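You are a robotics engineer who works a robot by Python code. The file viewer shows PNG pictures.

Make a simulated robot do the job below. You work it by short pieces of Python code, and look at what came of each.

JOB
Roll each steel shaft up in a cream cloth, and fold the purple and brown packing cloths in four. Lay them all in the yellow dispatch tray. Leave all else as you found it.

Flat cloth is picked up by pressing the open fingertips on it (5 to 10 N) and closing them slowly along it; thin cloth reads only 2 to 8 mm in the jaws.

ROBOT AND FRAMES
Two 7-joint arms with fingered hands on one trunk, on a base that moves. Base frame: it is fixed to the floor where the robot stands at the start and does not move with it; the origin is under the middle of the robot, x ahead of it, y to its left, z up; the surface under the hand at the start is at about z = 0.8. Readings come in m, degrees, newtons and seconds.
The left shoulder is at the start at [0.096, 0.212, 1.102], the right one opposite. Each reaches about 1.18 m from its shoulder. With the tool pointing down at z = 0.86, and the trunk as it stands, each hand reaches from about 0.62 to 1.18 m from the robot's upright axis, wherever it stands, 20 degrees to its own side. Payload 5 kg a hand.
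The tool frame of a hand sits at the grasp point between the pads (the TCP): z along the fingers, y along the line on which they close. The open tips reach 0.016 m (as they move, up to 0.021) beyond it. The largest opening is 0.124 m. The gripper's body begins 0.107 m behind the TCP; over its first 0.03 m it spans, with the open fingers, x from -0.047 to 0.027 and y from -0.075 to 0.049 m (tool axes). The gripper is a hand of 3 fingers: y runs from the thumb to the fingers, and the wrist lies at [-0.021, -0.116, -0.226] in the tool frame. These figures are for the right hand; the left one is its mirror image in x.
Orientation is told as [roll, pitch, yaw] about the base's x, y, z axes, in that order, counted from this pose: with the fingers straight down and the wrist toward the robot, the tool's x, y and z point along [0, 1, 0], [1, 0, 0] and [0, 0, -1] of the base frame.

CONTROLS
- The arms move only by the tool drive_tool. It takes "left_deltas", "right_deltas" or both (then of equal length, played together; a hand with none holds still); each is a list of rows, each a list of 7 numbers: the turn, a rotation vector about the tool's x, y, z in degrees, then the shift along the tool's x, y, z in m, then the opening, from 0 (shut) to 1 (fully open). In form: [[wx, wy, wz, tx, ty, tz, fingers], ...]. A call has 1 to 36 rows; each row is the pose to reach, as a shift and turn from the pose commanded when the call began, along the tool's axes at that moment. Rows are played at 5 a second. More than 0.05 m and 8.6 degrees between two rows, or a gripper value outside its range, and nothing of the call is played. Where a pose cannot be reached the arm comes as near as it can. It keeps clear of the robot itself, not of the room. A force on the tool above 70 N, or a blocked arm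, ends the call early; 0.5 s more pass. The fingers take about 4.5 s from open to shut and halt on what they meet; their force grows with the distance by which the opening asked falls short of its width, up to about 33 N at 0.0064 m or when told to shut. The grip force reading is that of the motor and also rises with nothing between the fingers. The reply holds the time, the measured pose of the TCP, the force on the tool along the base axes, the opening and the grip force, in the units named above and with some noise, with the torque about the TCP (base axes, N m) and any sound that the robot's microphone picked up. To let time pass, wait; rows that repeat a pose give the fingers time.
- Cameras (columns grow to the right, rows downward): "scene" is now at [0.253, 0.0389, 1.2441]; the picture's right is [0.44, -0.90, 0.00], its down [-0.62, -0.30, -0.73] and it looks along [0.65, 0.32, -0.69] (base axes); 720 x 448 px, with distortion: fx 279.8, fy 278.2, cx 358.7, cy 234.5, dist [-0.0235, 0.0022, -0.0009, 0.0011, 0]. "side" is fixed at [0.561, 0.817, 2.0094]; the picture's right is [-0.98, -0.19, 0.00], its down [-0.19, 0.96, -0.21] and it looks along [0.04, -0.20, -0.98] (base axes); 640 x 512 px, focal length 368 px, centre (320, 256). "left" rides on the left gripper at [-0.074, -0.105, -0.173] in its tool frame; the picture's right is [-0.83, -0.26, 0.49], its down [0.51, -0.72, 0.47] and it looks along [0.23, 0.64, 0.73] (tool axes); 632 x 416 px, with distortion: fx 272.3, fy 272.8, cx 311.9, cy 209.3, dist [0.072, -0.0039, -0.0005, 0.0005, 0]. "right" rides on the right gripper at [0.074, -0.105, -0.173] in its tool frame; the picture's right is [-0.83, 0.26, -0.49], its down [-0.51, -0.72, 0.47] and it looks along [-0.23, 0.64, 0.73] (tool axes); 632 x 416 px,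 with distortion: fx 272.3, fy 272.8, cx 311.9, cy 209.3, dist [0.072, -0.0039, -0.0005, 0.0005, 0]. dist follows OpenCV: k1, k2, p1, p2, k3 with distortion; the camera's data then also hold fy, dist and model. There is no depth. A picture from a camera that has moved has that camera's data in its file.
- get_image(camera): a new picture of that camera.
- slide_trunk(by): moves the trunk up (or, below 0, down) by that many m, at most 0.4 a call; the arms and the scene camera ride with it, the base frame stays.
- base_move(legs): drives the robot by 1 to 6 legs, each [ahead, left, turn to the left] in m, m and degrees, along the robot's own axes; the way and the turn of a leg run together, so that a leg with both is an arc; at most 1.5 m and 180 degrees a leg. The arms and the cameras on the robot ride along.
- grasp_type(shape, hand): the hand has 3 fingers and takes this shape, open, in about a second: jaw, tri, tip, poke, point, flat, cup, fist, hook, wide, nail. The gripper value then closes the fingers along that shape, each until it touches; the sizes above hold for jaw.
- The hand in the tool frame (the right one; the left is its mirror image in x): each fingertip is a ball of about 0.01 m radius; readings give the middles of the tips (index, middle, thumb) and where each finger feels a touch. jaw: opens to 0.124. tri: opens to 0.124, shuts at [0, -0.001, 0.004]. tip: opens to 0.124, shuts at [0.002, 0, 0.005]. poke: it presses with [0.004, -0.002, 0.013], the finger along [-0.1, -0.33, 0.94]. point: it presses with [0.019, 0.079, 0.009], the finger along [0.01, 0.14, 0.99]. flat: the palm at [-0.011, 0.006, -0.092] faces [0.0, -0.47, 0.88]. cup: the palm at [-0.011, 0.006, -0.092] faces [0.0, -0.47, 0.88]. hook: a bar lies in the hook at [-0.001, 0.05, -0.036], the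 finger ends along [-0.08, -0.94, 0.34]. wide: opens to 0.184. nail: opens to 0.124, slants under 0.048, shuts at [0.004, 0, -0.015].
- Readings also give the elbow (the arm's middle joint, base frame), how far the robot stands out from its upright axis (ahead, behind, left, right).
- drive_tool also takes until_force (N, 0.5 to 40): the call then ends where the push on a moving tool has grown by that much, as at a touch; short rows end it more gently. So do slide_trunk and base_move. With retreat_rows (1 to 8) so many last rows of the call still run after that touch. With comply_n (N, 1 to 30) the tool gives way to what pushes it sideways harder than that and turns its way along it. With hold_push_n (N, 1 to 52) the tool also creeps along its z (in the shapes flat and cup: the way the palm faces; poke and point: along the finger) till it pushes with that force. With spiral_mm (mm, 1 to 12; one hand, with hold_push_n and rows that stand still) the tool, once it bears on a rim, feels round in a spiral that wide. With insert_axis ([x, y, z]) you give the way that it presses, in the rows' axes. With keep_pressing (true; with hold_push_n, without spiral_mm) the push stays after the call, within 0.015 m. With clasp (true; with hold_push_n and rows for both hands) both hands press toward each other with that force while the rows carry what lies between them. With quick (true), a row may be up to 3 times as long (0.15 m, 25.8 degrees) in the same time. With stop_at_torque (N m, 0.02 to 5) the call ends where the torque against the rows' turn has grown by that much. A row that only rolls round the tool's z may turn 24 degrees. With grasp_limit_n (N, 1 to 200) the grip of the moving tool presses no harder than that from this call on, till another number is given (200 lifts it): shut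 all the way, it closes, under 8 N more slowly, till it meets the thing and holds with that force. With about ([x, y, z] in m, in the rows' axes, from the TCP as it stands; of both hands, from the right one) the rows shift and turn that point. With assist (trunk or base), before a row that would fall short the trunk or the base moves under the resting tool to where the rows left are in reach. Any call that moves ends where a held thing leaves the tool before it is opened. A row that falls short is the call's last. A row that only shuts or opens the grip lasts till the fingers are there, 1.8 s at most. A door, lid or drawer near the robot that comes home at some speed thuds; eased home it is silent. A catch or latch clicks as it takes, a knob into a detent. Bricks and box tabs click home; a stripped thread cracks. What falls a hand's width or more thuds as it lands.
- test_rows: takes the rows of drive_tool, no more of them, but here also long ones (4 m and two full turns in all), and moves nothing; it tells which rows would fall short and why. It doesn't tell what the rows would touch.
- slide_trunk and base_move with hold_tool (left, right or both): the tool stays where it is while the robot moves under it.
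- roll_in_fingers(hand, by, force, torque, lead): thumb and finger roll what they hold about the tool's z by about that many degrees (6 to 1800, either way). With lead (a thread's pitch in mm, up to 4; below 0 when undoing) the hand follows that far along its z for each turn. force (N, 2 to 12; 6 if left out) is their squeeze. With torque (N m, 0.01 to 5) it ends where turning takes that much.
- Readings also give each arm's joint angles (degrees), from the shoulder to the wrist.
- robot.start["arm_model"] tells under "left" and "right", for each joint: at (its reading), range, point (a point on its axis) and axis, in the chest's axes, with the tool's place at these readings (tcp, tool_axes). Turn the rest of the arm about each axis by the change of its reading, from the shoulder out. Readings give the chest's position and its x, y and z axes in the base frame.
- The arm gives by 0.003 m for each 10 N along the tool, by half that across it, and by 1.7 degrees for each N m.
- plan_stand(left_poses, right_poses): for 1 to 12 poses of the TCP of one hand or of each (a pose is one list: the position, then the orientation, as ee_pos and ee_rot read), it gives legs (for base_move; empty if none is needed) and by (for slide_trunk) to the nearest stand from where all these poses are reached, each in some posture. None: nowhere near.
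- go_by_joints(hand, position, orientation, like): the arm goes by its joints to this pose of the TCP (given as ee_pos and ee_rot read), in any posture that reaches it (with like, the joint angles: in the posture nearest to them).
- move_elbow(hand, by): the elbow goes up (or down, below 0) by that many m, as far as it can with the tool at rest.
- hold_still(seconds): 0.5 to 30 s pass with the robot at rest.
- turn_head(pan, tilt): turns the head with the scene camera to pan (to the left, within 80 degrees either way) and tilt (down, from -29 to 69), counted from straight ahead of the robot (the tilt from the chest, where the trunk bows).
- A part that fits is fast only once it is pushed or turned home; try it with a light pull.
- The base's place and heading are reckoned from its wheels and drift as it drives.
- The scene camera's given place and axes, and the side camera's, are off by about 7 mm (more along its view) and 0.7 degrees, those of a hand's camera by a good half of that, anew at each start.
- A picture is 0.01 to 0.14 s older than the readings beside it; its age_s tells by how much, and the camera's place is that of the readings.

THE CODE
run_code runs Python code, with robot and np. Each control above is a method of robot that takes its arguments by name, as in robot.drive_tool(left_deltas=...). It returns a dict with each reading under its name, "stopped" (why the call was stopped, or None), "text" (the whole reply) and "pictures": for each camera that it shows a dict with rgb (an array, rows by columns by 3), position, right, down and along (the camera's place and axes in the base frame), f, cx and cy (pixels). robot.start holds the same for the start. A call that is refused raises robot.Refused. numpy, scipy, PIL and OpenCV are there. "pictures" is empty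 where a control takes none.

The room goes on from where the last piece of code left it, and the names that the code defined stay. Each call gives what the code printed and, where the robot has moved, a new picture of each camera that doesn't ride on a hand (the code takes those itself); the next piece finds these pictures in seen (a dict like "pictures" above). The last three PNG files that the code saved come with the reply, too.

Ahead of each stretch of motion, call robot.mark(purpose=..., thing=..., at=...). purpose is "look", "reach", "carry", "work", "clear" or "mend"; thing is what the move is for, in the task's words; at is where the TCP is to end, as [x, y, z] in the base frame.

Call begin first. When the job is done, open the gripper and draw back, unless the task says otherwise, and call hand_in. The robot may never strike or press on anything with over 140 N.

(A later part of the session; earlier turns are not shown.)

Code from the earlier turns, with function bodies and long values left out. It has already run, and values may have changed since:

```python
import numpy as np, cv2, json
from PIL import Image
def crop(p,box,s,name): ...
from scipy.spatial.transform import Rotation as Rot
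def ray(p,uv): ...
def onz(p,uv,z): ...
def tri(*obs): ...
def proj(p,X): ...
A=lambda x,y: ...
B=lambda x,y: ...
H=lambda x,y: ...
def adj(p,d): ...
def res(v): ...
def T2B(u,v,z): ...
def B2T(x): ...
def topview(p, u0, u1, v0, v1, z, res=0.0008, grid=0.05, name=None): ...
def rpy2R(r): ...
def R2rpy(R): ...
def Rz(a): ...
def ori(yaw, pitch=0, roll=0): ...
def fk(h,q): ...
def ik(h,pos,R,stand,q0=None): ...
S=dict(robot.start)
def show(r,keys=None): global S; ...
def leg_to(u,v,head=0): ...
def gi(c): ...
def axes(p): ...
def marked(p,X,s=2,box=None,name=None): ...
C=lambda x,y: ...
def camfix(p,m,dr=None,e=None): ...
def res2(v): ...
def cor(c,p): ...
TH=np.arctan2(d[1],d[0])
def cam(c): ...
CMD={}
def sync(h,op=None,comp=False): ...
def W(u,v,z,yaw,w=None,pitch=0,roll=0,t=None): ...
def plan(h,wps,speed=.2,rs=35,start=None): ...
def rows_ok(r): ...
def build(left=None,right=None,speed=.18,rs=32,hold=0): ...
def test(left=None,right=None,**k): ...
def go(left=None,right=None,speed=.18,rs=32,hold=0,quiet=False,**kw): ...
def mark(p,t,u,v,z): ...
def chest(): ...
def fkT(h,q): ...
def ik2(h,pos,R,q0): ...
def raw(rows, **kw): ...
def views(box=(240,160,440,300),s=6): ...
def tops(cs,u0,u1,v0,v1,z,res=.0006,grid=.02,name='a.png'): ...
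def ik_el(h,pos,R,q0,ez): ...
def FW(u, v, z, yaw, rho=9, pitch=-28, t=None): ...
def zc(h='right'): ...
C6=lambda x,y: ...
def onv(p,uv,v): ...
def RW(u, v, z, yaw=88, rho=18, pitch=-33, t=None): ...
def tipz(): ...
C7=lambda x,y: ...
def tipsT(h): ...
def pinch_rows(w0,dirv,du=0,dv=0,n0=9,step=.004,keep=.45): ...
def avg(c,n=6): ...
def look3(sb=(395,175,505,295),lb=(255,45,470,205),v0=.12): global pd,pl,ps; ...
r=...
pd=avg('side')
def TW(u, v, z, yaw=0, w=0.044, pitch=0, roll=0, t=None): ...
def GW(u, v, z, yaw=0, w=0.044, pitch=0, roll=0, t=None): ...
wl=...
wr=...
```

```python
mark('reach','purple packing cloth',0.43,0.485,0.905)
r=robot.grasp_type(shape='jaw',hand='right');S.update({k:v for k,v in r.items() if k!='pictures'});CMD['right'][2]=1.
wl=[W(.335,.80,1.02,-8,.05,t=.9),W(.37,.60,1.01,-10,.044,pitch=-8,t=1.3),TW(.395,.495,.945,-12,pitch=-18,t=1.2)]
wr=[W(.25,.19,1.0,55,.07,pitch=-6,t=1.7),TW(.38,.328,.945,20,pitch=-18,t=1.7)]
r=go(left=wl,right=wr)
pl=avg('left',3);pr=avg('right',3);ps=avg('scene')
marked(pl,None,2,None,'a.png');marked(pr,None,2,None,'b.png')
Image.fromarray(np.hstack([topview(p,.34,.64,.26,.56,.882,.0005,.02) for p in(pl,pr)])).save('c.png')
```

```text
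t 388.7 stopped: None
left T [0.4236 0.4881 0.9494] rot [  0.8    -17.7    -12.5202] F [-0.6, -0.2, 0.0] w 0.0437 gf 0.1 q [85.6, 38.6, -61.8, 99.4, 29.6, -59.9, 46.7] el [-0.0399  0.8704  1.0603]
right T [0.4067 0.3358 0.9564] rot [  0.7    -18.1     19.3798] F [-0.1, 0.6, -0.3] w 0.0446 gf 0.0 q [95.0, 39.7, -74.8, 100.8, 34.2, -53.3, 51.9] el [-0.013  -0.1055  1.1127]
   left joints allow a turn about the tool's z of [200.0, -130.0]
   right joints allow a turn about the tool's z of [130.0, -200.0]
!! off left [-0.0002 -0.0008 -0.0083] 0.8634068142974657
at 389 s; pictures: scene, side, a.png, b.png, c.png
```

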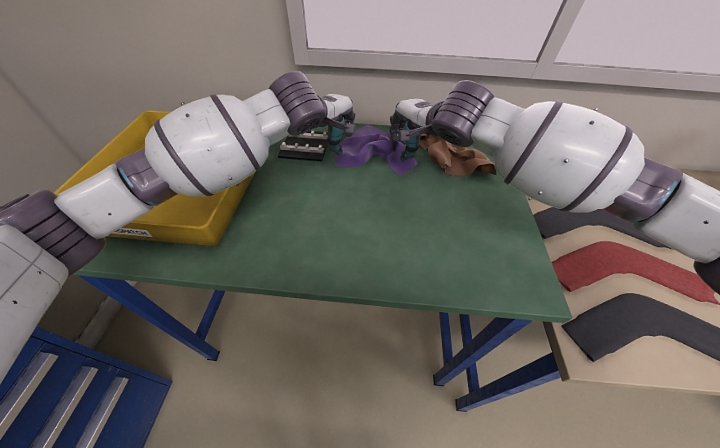

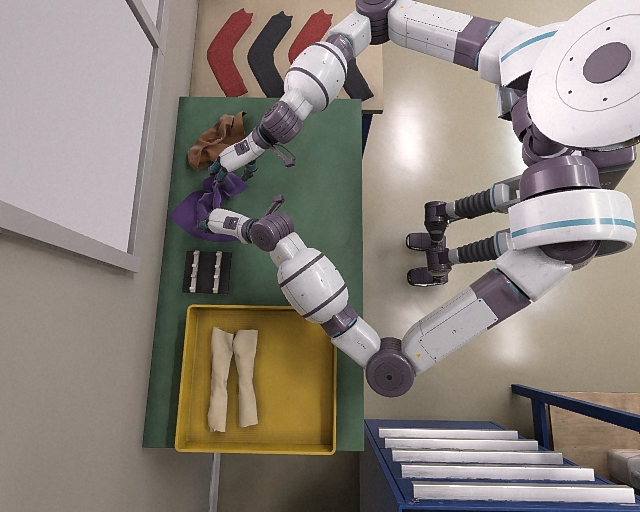

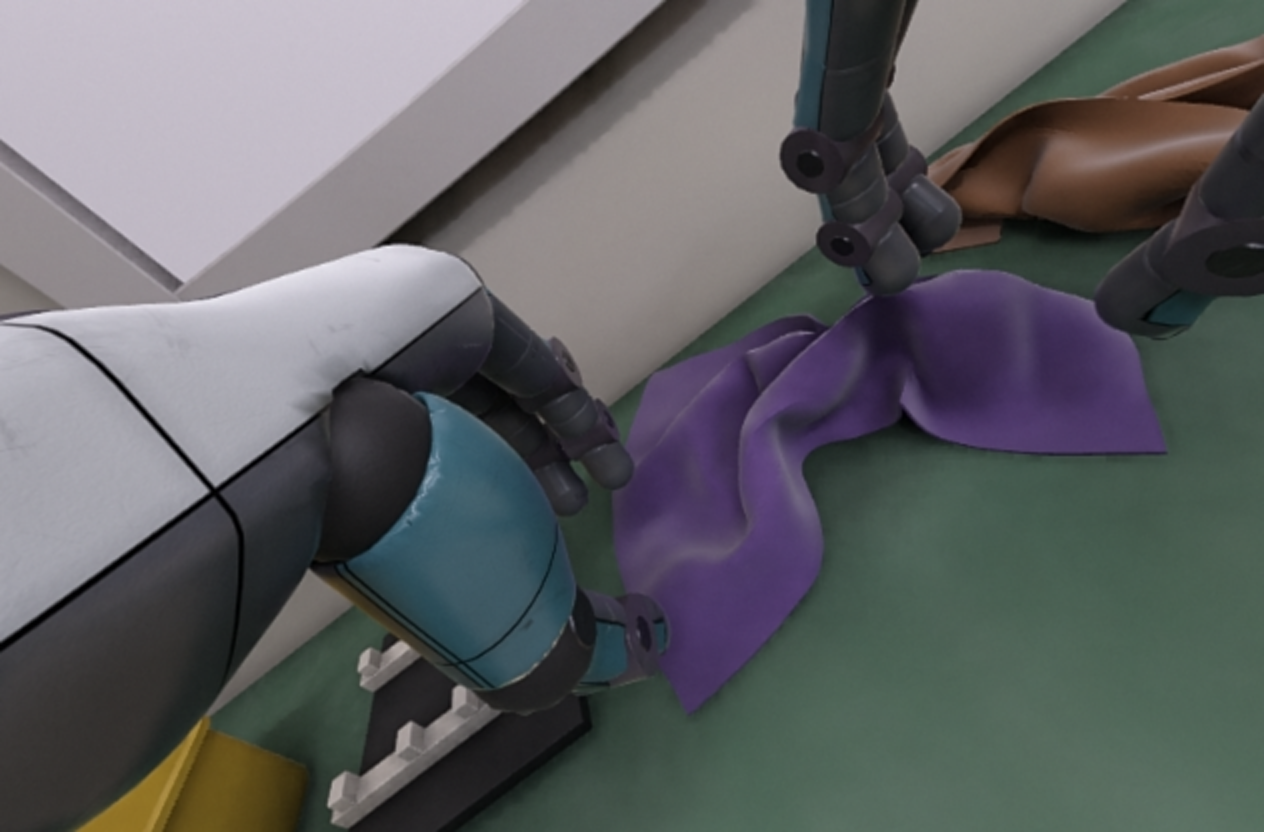

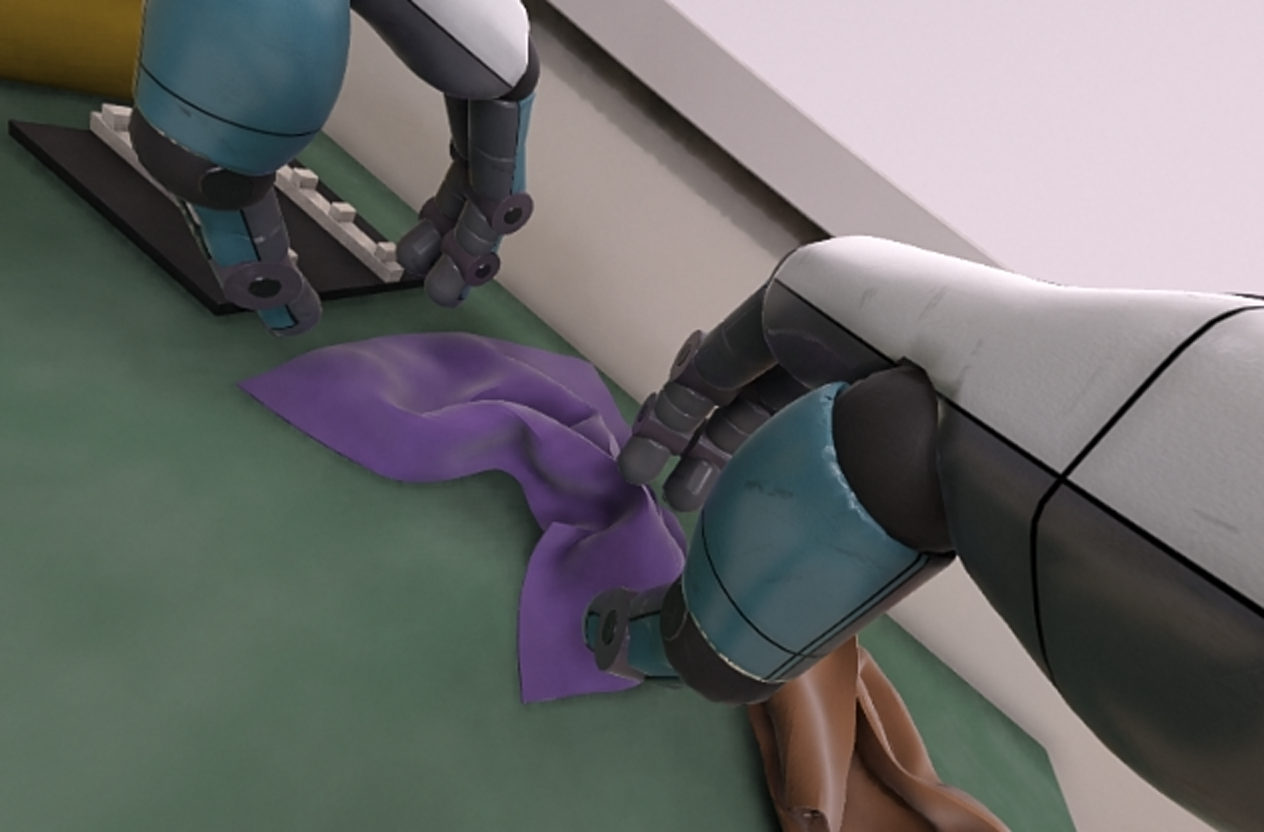

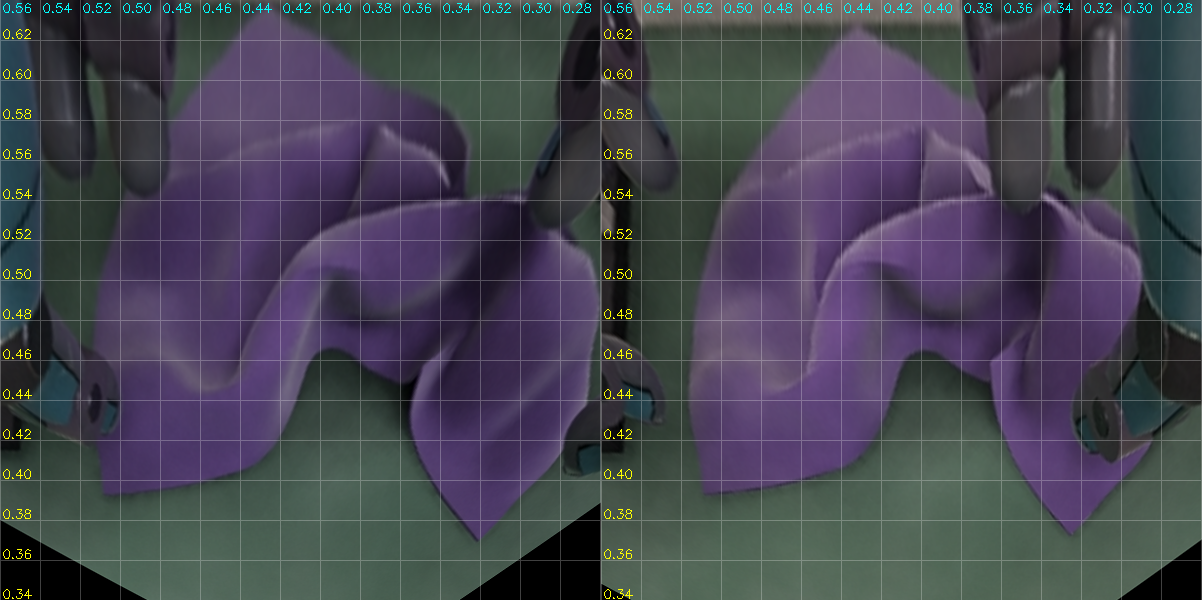

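```python
mark('work','purple packing cloth',0.31,0.495,0.905)
r=go(left=[TW(.416,.485,.901,-12,pitch=-18,t=1.0)],right=[TW(.406,.3205,.899,20,pitch=-18,t=1.0)],quiet=True)
print(tipsT('left')[2],tipsT('right')[2])
def thumb(h):
    p,R,o=CMD[h];return B2T(p+R@np.array([0,-(o*.124/2+.010),.003]))
a,b=thumb('left'),thumb('right')
r=go(left=[TW(.416,.485,a[2],-12,pitch=-18,t=1.2),TW(.40,.487,a[2],-11,pitch=-18,t=.6),TW(.28,.497,a[2],-5,pitch=-16,t=2.4)],
     right=[TW(.406,.3205,b[2],20,pitch=-18,t=1.2),TW(.392,.315,b[2],18,pitch=-18,t=.6),TW(.28,.297,b[2],5,pitch=-16,t=2.4)],hold_push_n=4)
print(tipsT('left'),tipsT('right'))
def look4(u0=.2,u1=.56,v0=.24,v1=.56,sb=(290,110,490,260),z=.883):
    global pl,pr,ps,pd
    pl=avg('left',2);pr=avg('right',2);ps=avg('scene',3);pd=avg('side',3)
    Image.fromarray(np.hstack([marked(pl,None,1.5,(100,0,632,416)),marked(pr,None,1.5,(0,0,532,416))])).save('a.png')
    marked(ps,None,5,sb,'b.png')
    Image.fromarray(np.hstack([topview(p,u0,u1,v0,v1,z,(v1-v0)/520,.02) for p in(pl,pr,pd)])).save('c.png')
look4()
```

```text
[0.4148 0.4858 0.9007] [0.4044 0.3191 0.8981]
t 395.4 stopped: None
left T [0.313  0.4931 0.9082] rot [  0.7    -15.8     -5.5202] F [3.4, 0.1, 13.2] w 0.0443 gf 0.1 q [76.0, 42.5, -59.9, 115.0, 19.5, -72.3, 58.4] el [-0.0901  0.8968  1.0193]
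right T [0.3113 0.3003 0.9047] rot [  0.6    -15.6      4.7798] F [-2.1, -0.2, 12.4] w 0.0448 gf 13.9 q [83.8, 43.2, -70.4, 114.9, 20.0, -71.8, 67.5] el [-0.0601 -0.1294  1.0571]
   left_touch [None, None, [-0.0051, -0.0366, 0.016]]
   right_touch [None, None, [0.0034, -0.038, 0.016]]
   left joints allow a turn about the tool's z of [230.0, -60.0]
   right joints allow a turn about the tool's z of [60.0, -230.0]
[[0.3443 0.4822 0.9119]
 [0.3463 0.5058 0.9129]
 [0.2826 0.4965 0.8954]] [[0.3405 0.3111 0.9082]
 [0.3429 0.2871 0.9085]
 [0.2795 0.2963 0.8927]]
at 396 s; pictures: scene, side, a.png, b.png, c.png
```

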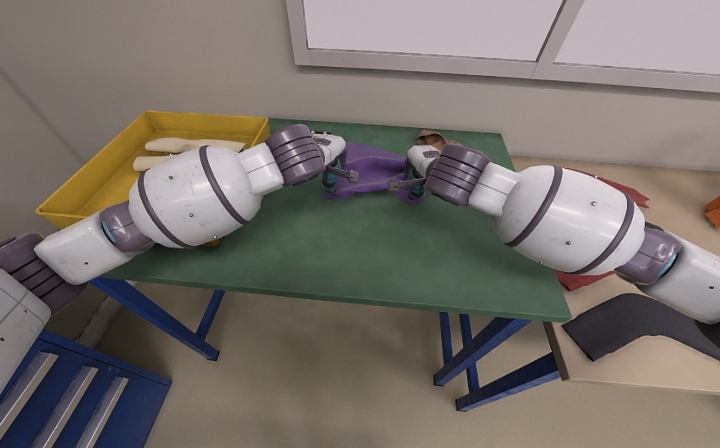

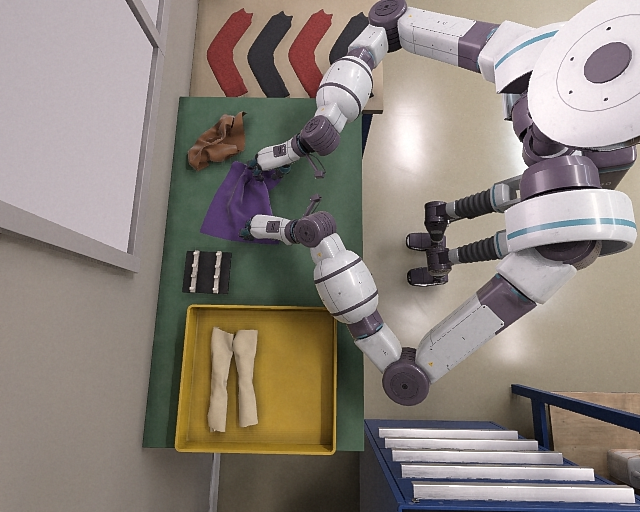

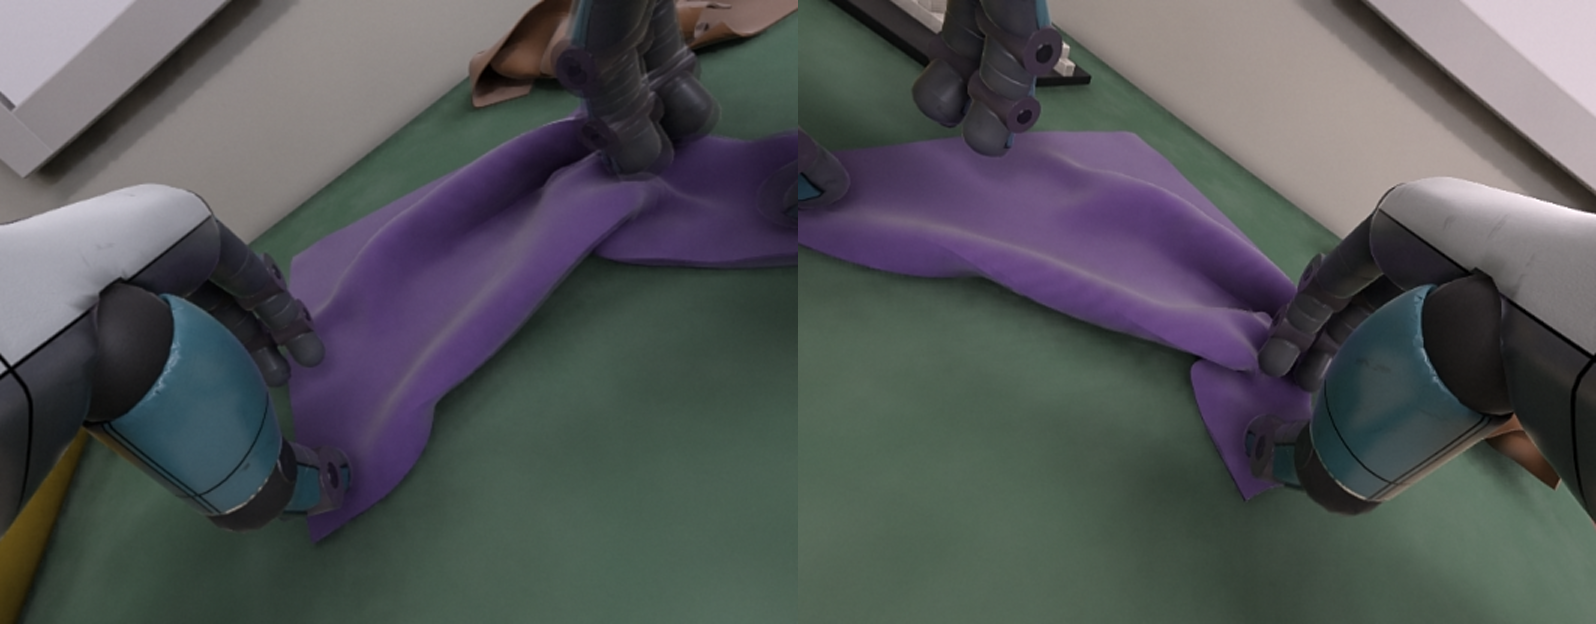

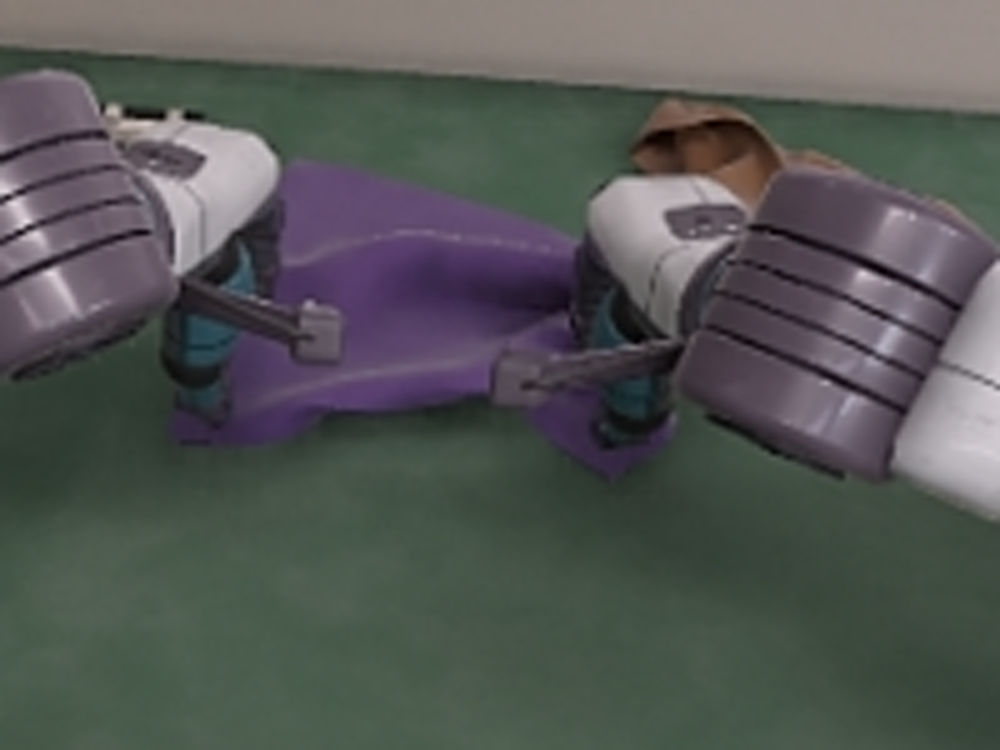

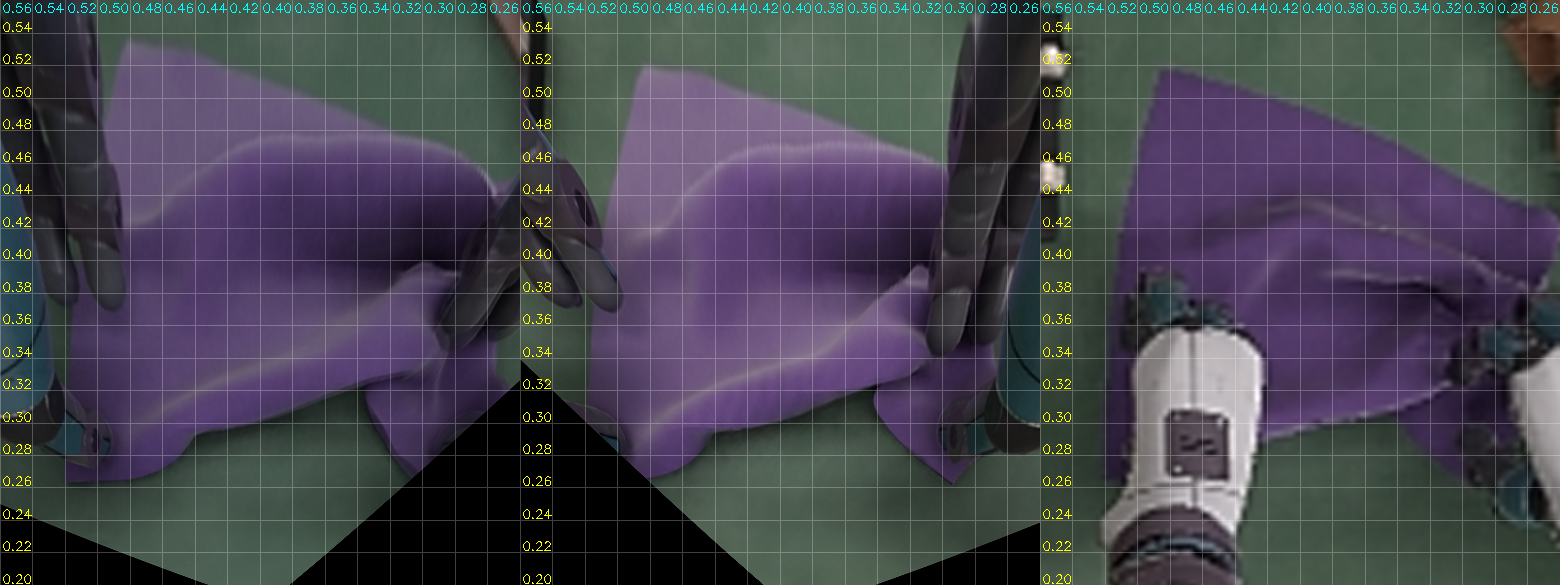

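```python
a,b=thumb('left'),thumb('right');print(a,b)
r=go(left=[TW(a[0],a[1],a[2]+.002,-5,pitch=-16,t=1.0),TW(a[0]-.015,a[1]+.004,a[2]+.002,-4,pitch=-14,t=1.2),TW(.245,.505,a[2]+.002,-3,pitch=-12,t=1.2)],
     right=[TW(b[0],b[1],b[2]+.002,5,.056,pitch=-28,t=1.0),TW(.255,.275,b[2]+.002,5,.056,pitch=-28,t=1.2),TW(.235,.262,b[2]+.002,3,.056,pitch=-26,t=1.2)],hold_push_n=4)
print(tipsT('left'),tipsT('right'))
look4(.18,.54,.20,.56)
```

```text
[0.2832 0.4958 0.8925] [0.2815 0.2977 0.8893]
t 399.8 stopped: None
left T [0.2751 0.5037 0.9058] rot [  0.5    -12.1     -3.3202] F [1.8, -0.7, 7.1] w 0.0457 gf 0.0 q [74.6, 44.2, -58.9, 119.6, 21.7, -78.0, 60.1] el [-0.1025  0.907   1.0178]
right T [0.2683 0.265  0.913 ] rot [  0.9    -26.       2.4798] F [2.2, 2.2, 9.3] w 0.0562 gf 0.0 q [76.1, 49.8, -68.6, 125.1, 4.0, -71.6, 74.8] el [-0.1163 -0.1713  1.041 ]
   left_touch [None, None, [-0.0055, -0.0383, 0.0153]]
   right_touch [None, None, [0.0042, -0.0438, 0.0166]]
   left joints allow a turn about the tool's z of [240.0, -50.0]
   right joints allow a turn about the tool's z of [60.0, -280.0]
[[0.3069 0.494  0.9075]
 [0.3081 0.5175 0.9083]
 [0.2425 0.5055 0.8961]] [[0.3029 0.2743 0.9256]
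 [0.3053 0.2511 0.9247]
 [0.2358 0.2635 0.8924]]
at 400 s; pictures: scene, side, a.png, b.png, c.png
```

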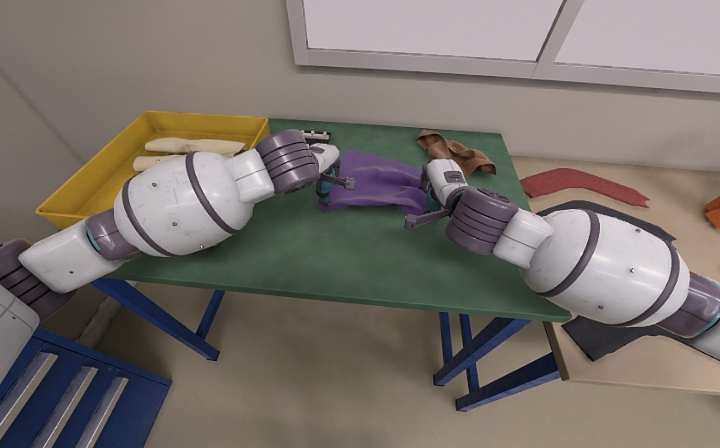

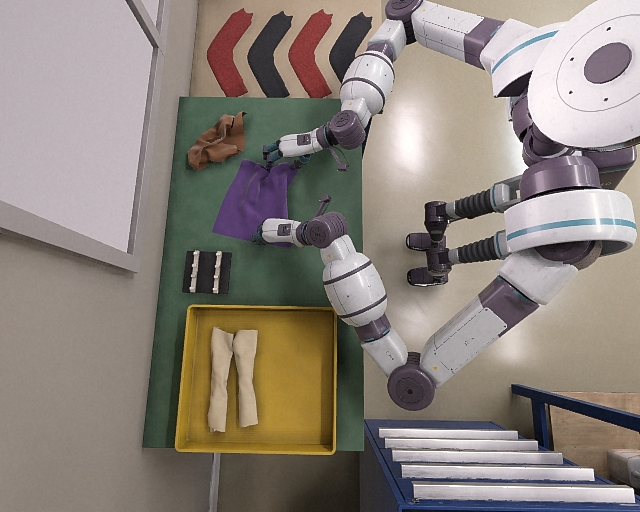

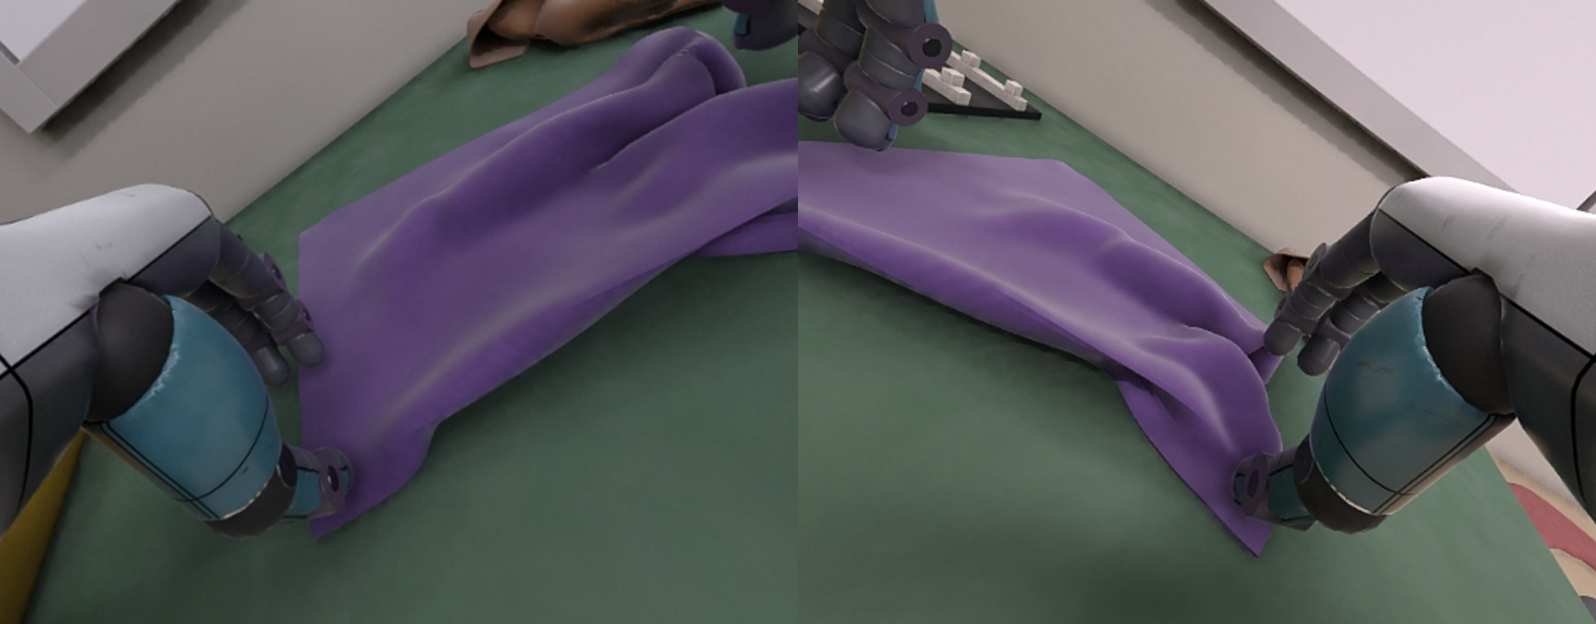

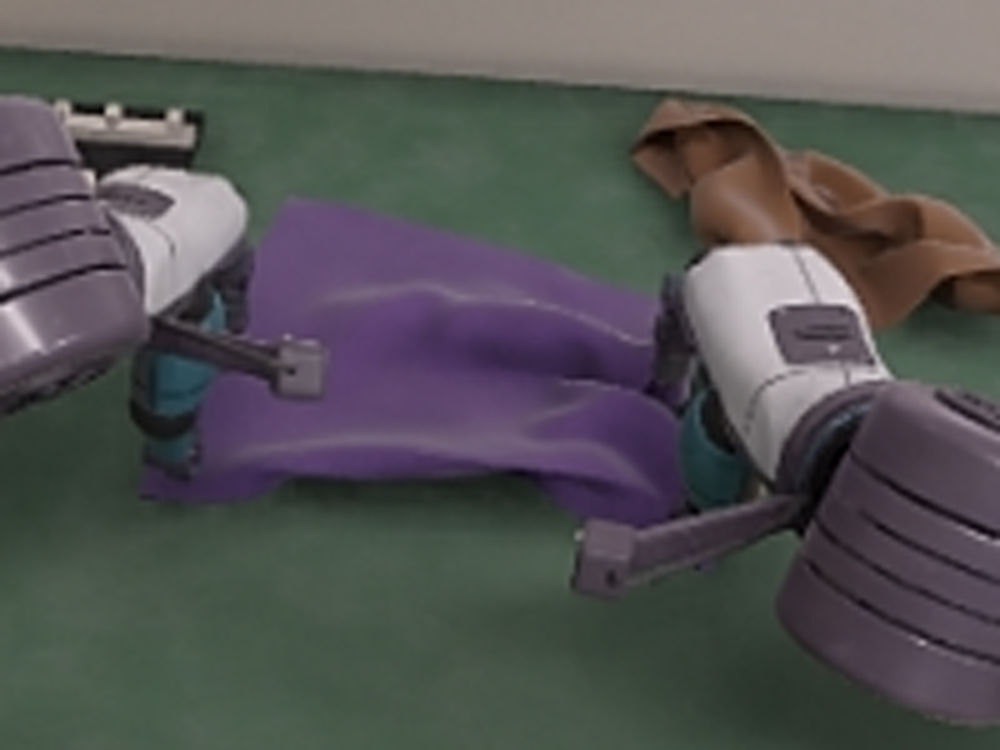

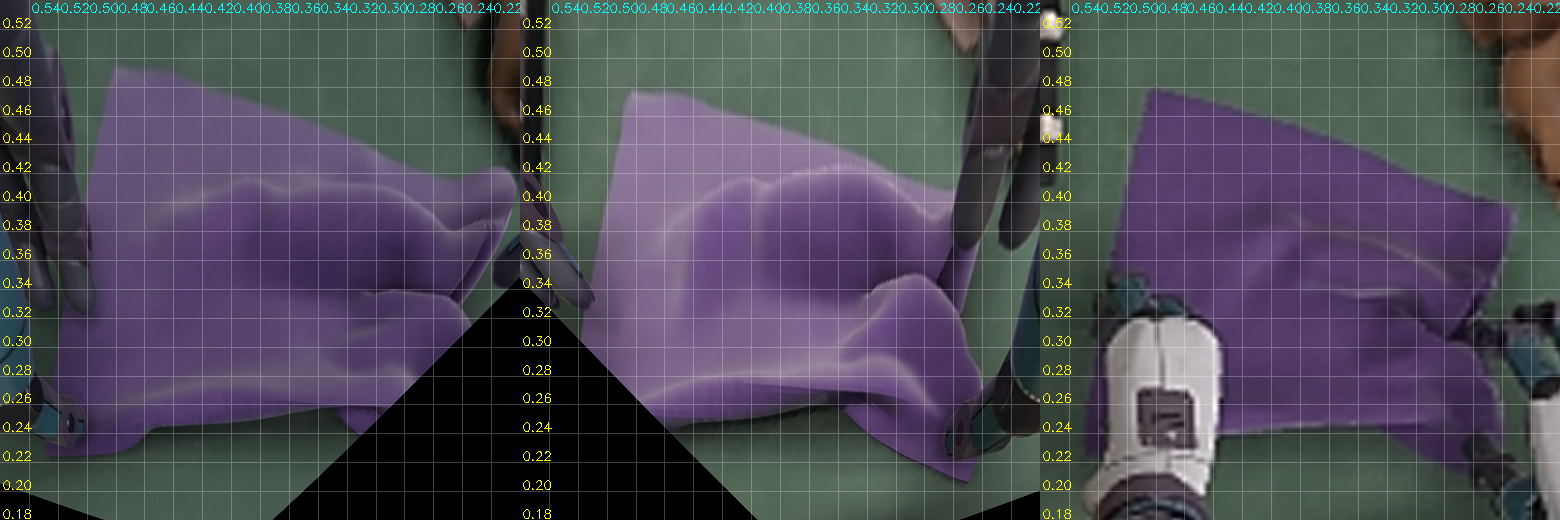

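```python
a,b=thumb('left'),thumb('right')
wl=[TW(.2425,.5055,.8955,-5,.046,pitch=-10,t=.6),TW(.2425,.5045,.8955,-10,.046,pitch=-4,t=1.4),TW(.2425,.504,.8955,-11,.046,pitch=-2,t=1.2)]
wr=[TW(.235,.266,.901,4,.045,pitch=-21,t=.6),TW(.232,.285,.8935,8,.020,pitch=-5,t=1.4),TW(.232,.285,.8925,8,.046,pitch=-4,t=1.2)]
r=go(left=wl,right=wr)
print(tipsT('left'),tipsT('right'))
look4(.18,.54,.20,.56)
```

```text
t 403.6 stopped: None
left T [0.2748 0.4987 0.8991] rot [  0.4     -1.5    -11.2202] F [-0.2, 0.2, 0.7] w 0.0445 gf 0.1 q [78.4, 43.1, -58.6, 114.1, 37.4, -77.7, 48.6] el [-0.0834  0.9008  1.034 ]
right T [0.2646 0.2884 0.8977] rot [ 0.6    -3.6     7.5798] F [0.9, 0.9, 3.3] w 0.0454 gf 0.1 q [84.2, 45.0, -68.0, 116.9, 34.5, -76.5, 60.8] el [-0.0662 -0.1418  1.0659]
   left_touch [None, None, [-0.0052, -0.0389, 0.0167]]
   left joints allow a turn about the tool's z of [220.0, -120.0]
   right joints allow a turn about the tool's z of [110.0, -230.0]
[[0.3048 0.4847 0.8948]
 [0.3093 0.5078 0.8956]
 [0.2409 0.5052 0.895 ]] [[0.294  0.3011 0.8953]
 [0.2975 0.2768 0.8946]
 [0.2278 0.2832 0.8926]]
at 404 s; pictures: scene, side, a.png, b.png, c.png
```

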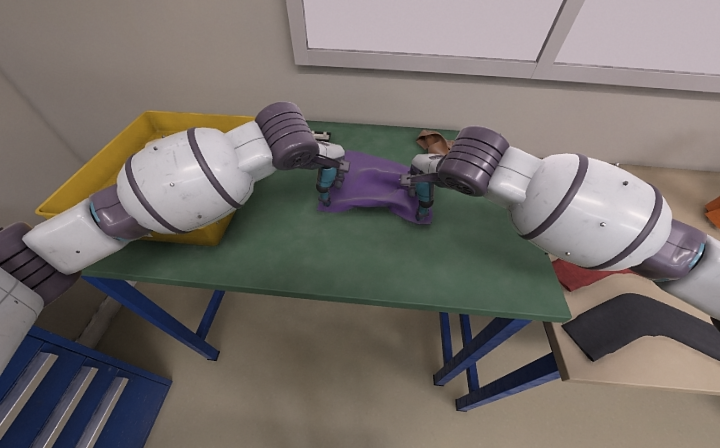

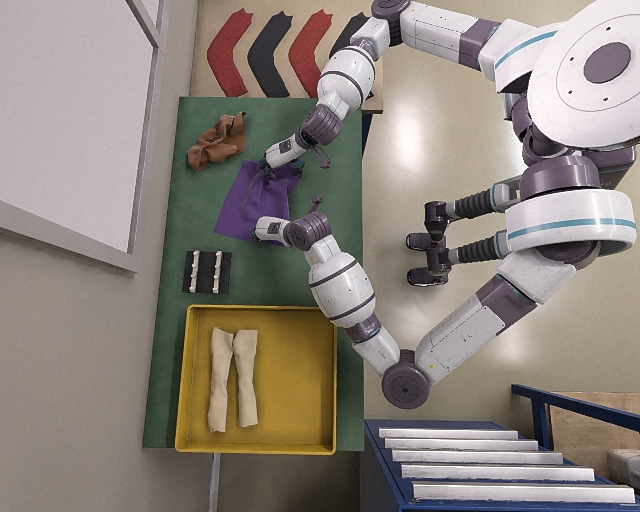

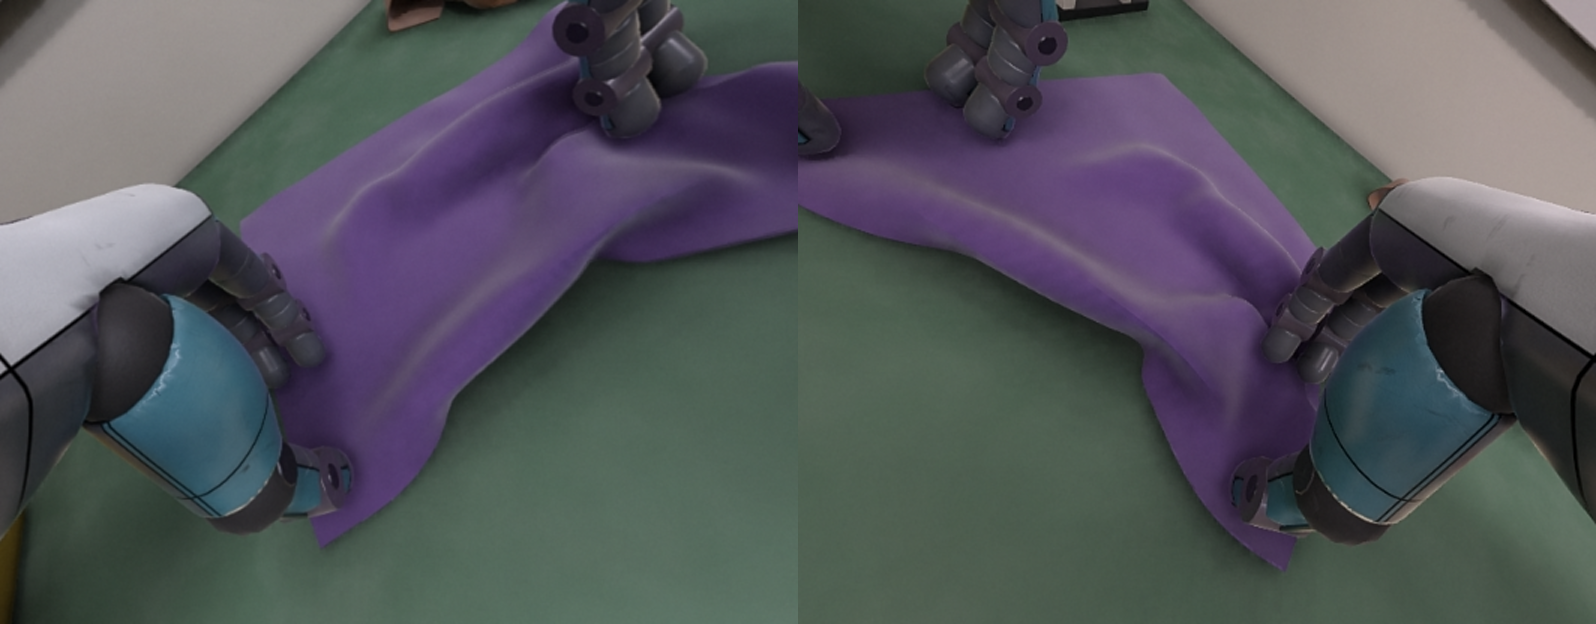

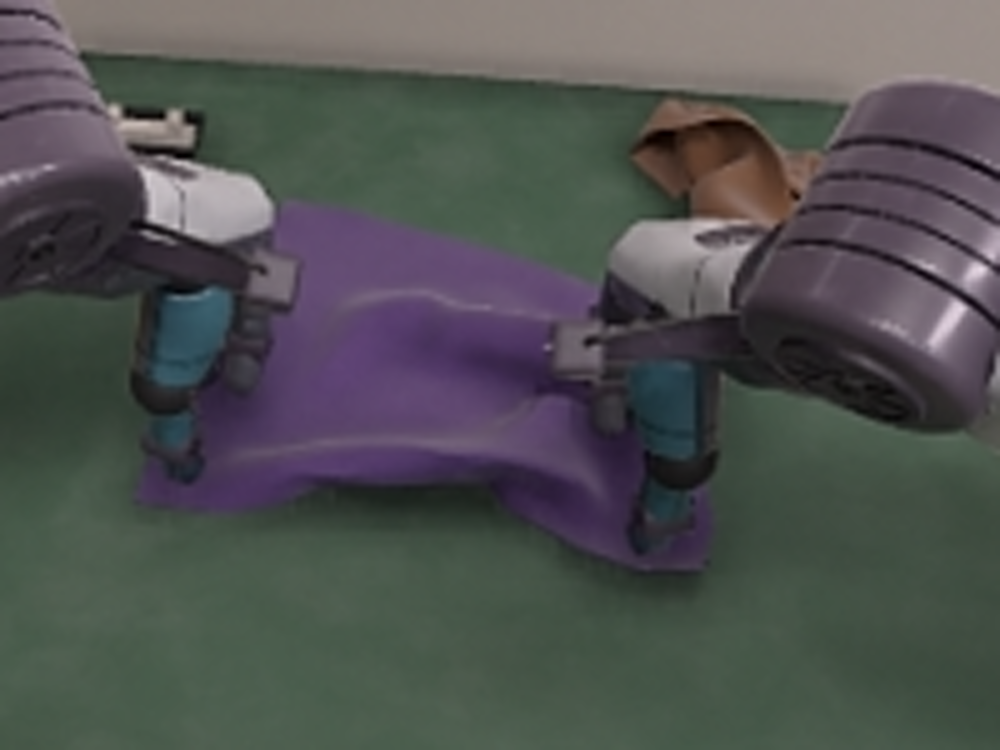

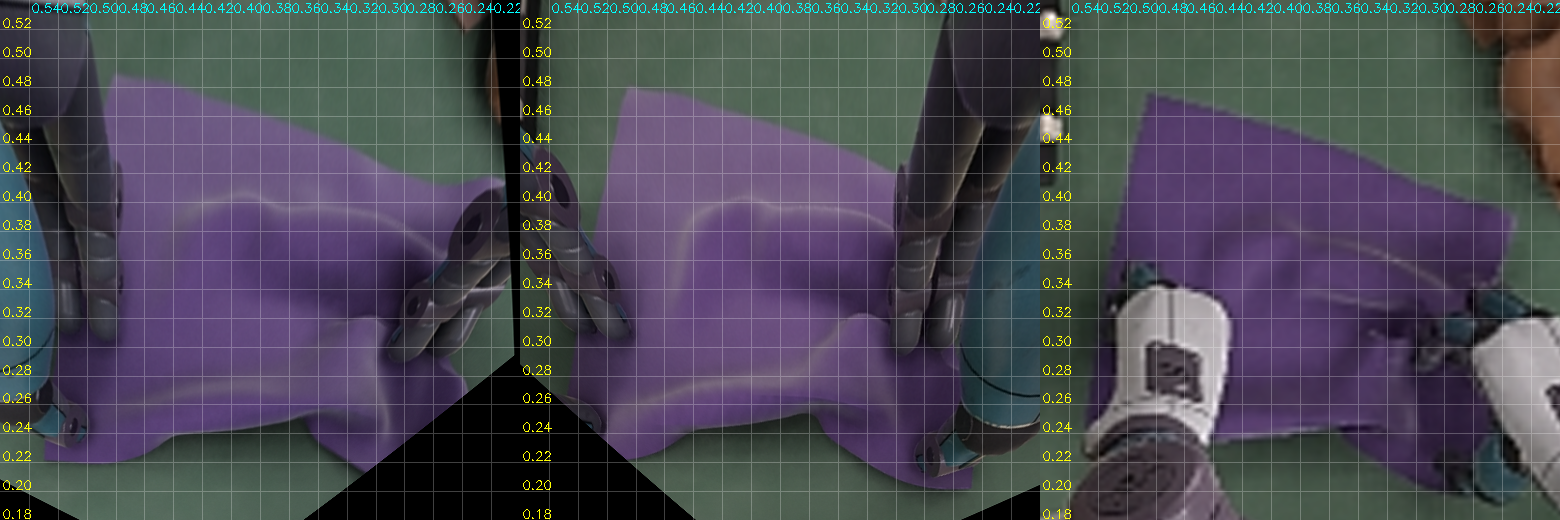

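```python
def pinch(hs,w0,n0=7,step=.004,keep=.45,push=8,pitch0=True):
    # hs: hands; presses and closes, the finger tips (keep>0) or the thumb (keep<0) staying in place
    a={}
    for h in hs:
        p,R,o=CMD[h];yaw=np.degrees(np.arctan2(R[1,1],R[0,1])-TH);R1=ori(yaw)
        rv=np.degrees(Rot.from_matrix(R.T@R1).as_rotvec());k=keep[h] if isinstance(keep,dict) else keep
        rows=[list(rv*min(1,(i+1)/3))+[0,0,0,w0/.124] for i in range(n0)]
        w=w0
        while w>1e-6:
            w=w-step if w>.013 else max(0,w-.006)
            rows.append(list(rv)+list(R.T@R1@np.array([0,(w0-max(w,0))*k,0]))+[max(w,0)/.124])
        rows+=[rows[-1]]*3
        a[h+'_deltas']=[[float(x) for x in q] for q in rows];CMD[h]=[p,R1,0.]
    r=robot.drive_tool(**a,hold_push_n=push);show(r)
    for h in hs:
        R1=CMD[h][1];sync(h,0. if r['stopped'] is None else S[h+'_grip_width']/.124,comp=True);CMD[h][1]=R1
    return r
r=pinch(['left','right'],.045)
print(tipsT('left'),tipsT('right'))
look4(.18,.54,.20,.56)
```

```text
t 408.6 stopped: None
left T [0.2944 0.4933 0.8973] rot [  0.7     -0.2    -11.3202] F [0.9, -0.8, 8.9] w 0.004 gf 32.4 q [79.6, 40.9, -58.7, 110.1, 38.6, -77.9, 46.5] el [-0.0698  0.886   1.0341]
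right T [0.284  0.2923 0.8941] rot [ 0.7    -0.2     7.6798] F [-0.3, 1.9, 8.6] w 0.0029 gf 32.7 q [85.4, 42.5, -67.5, 111.8, 38.8, -76.9, 57.4] el [-0.0512 -0.1258  1.0658]
   left_mean force [-0.27, 0.49, 8.2]
   left_touch [[-0.0087, 0.0097, 0.0157], None, None]
   right_mean force [-0.59, 0.36, 9.03]
   left joints allow a turn about the tool's z of [210.0, -120.0]
   right joints allow a turn about the tool's z of [110.0, -220.0]
[[0.2993 0.4782 0.8936]
 [0.3027 0.5064 0.8966]
 [0.2877 0.4923 0.8966]] [[0.2934 0.3025 0.8902]
 [0.289  0.2769 0.8927]
 [0.2834 0.2924 0.8954]]
at 410 s; pictures: scene, side, a.png, b.png, c.png
```

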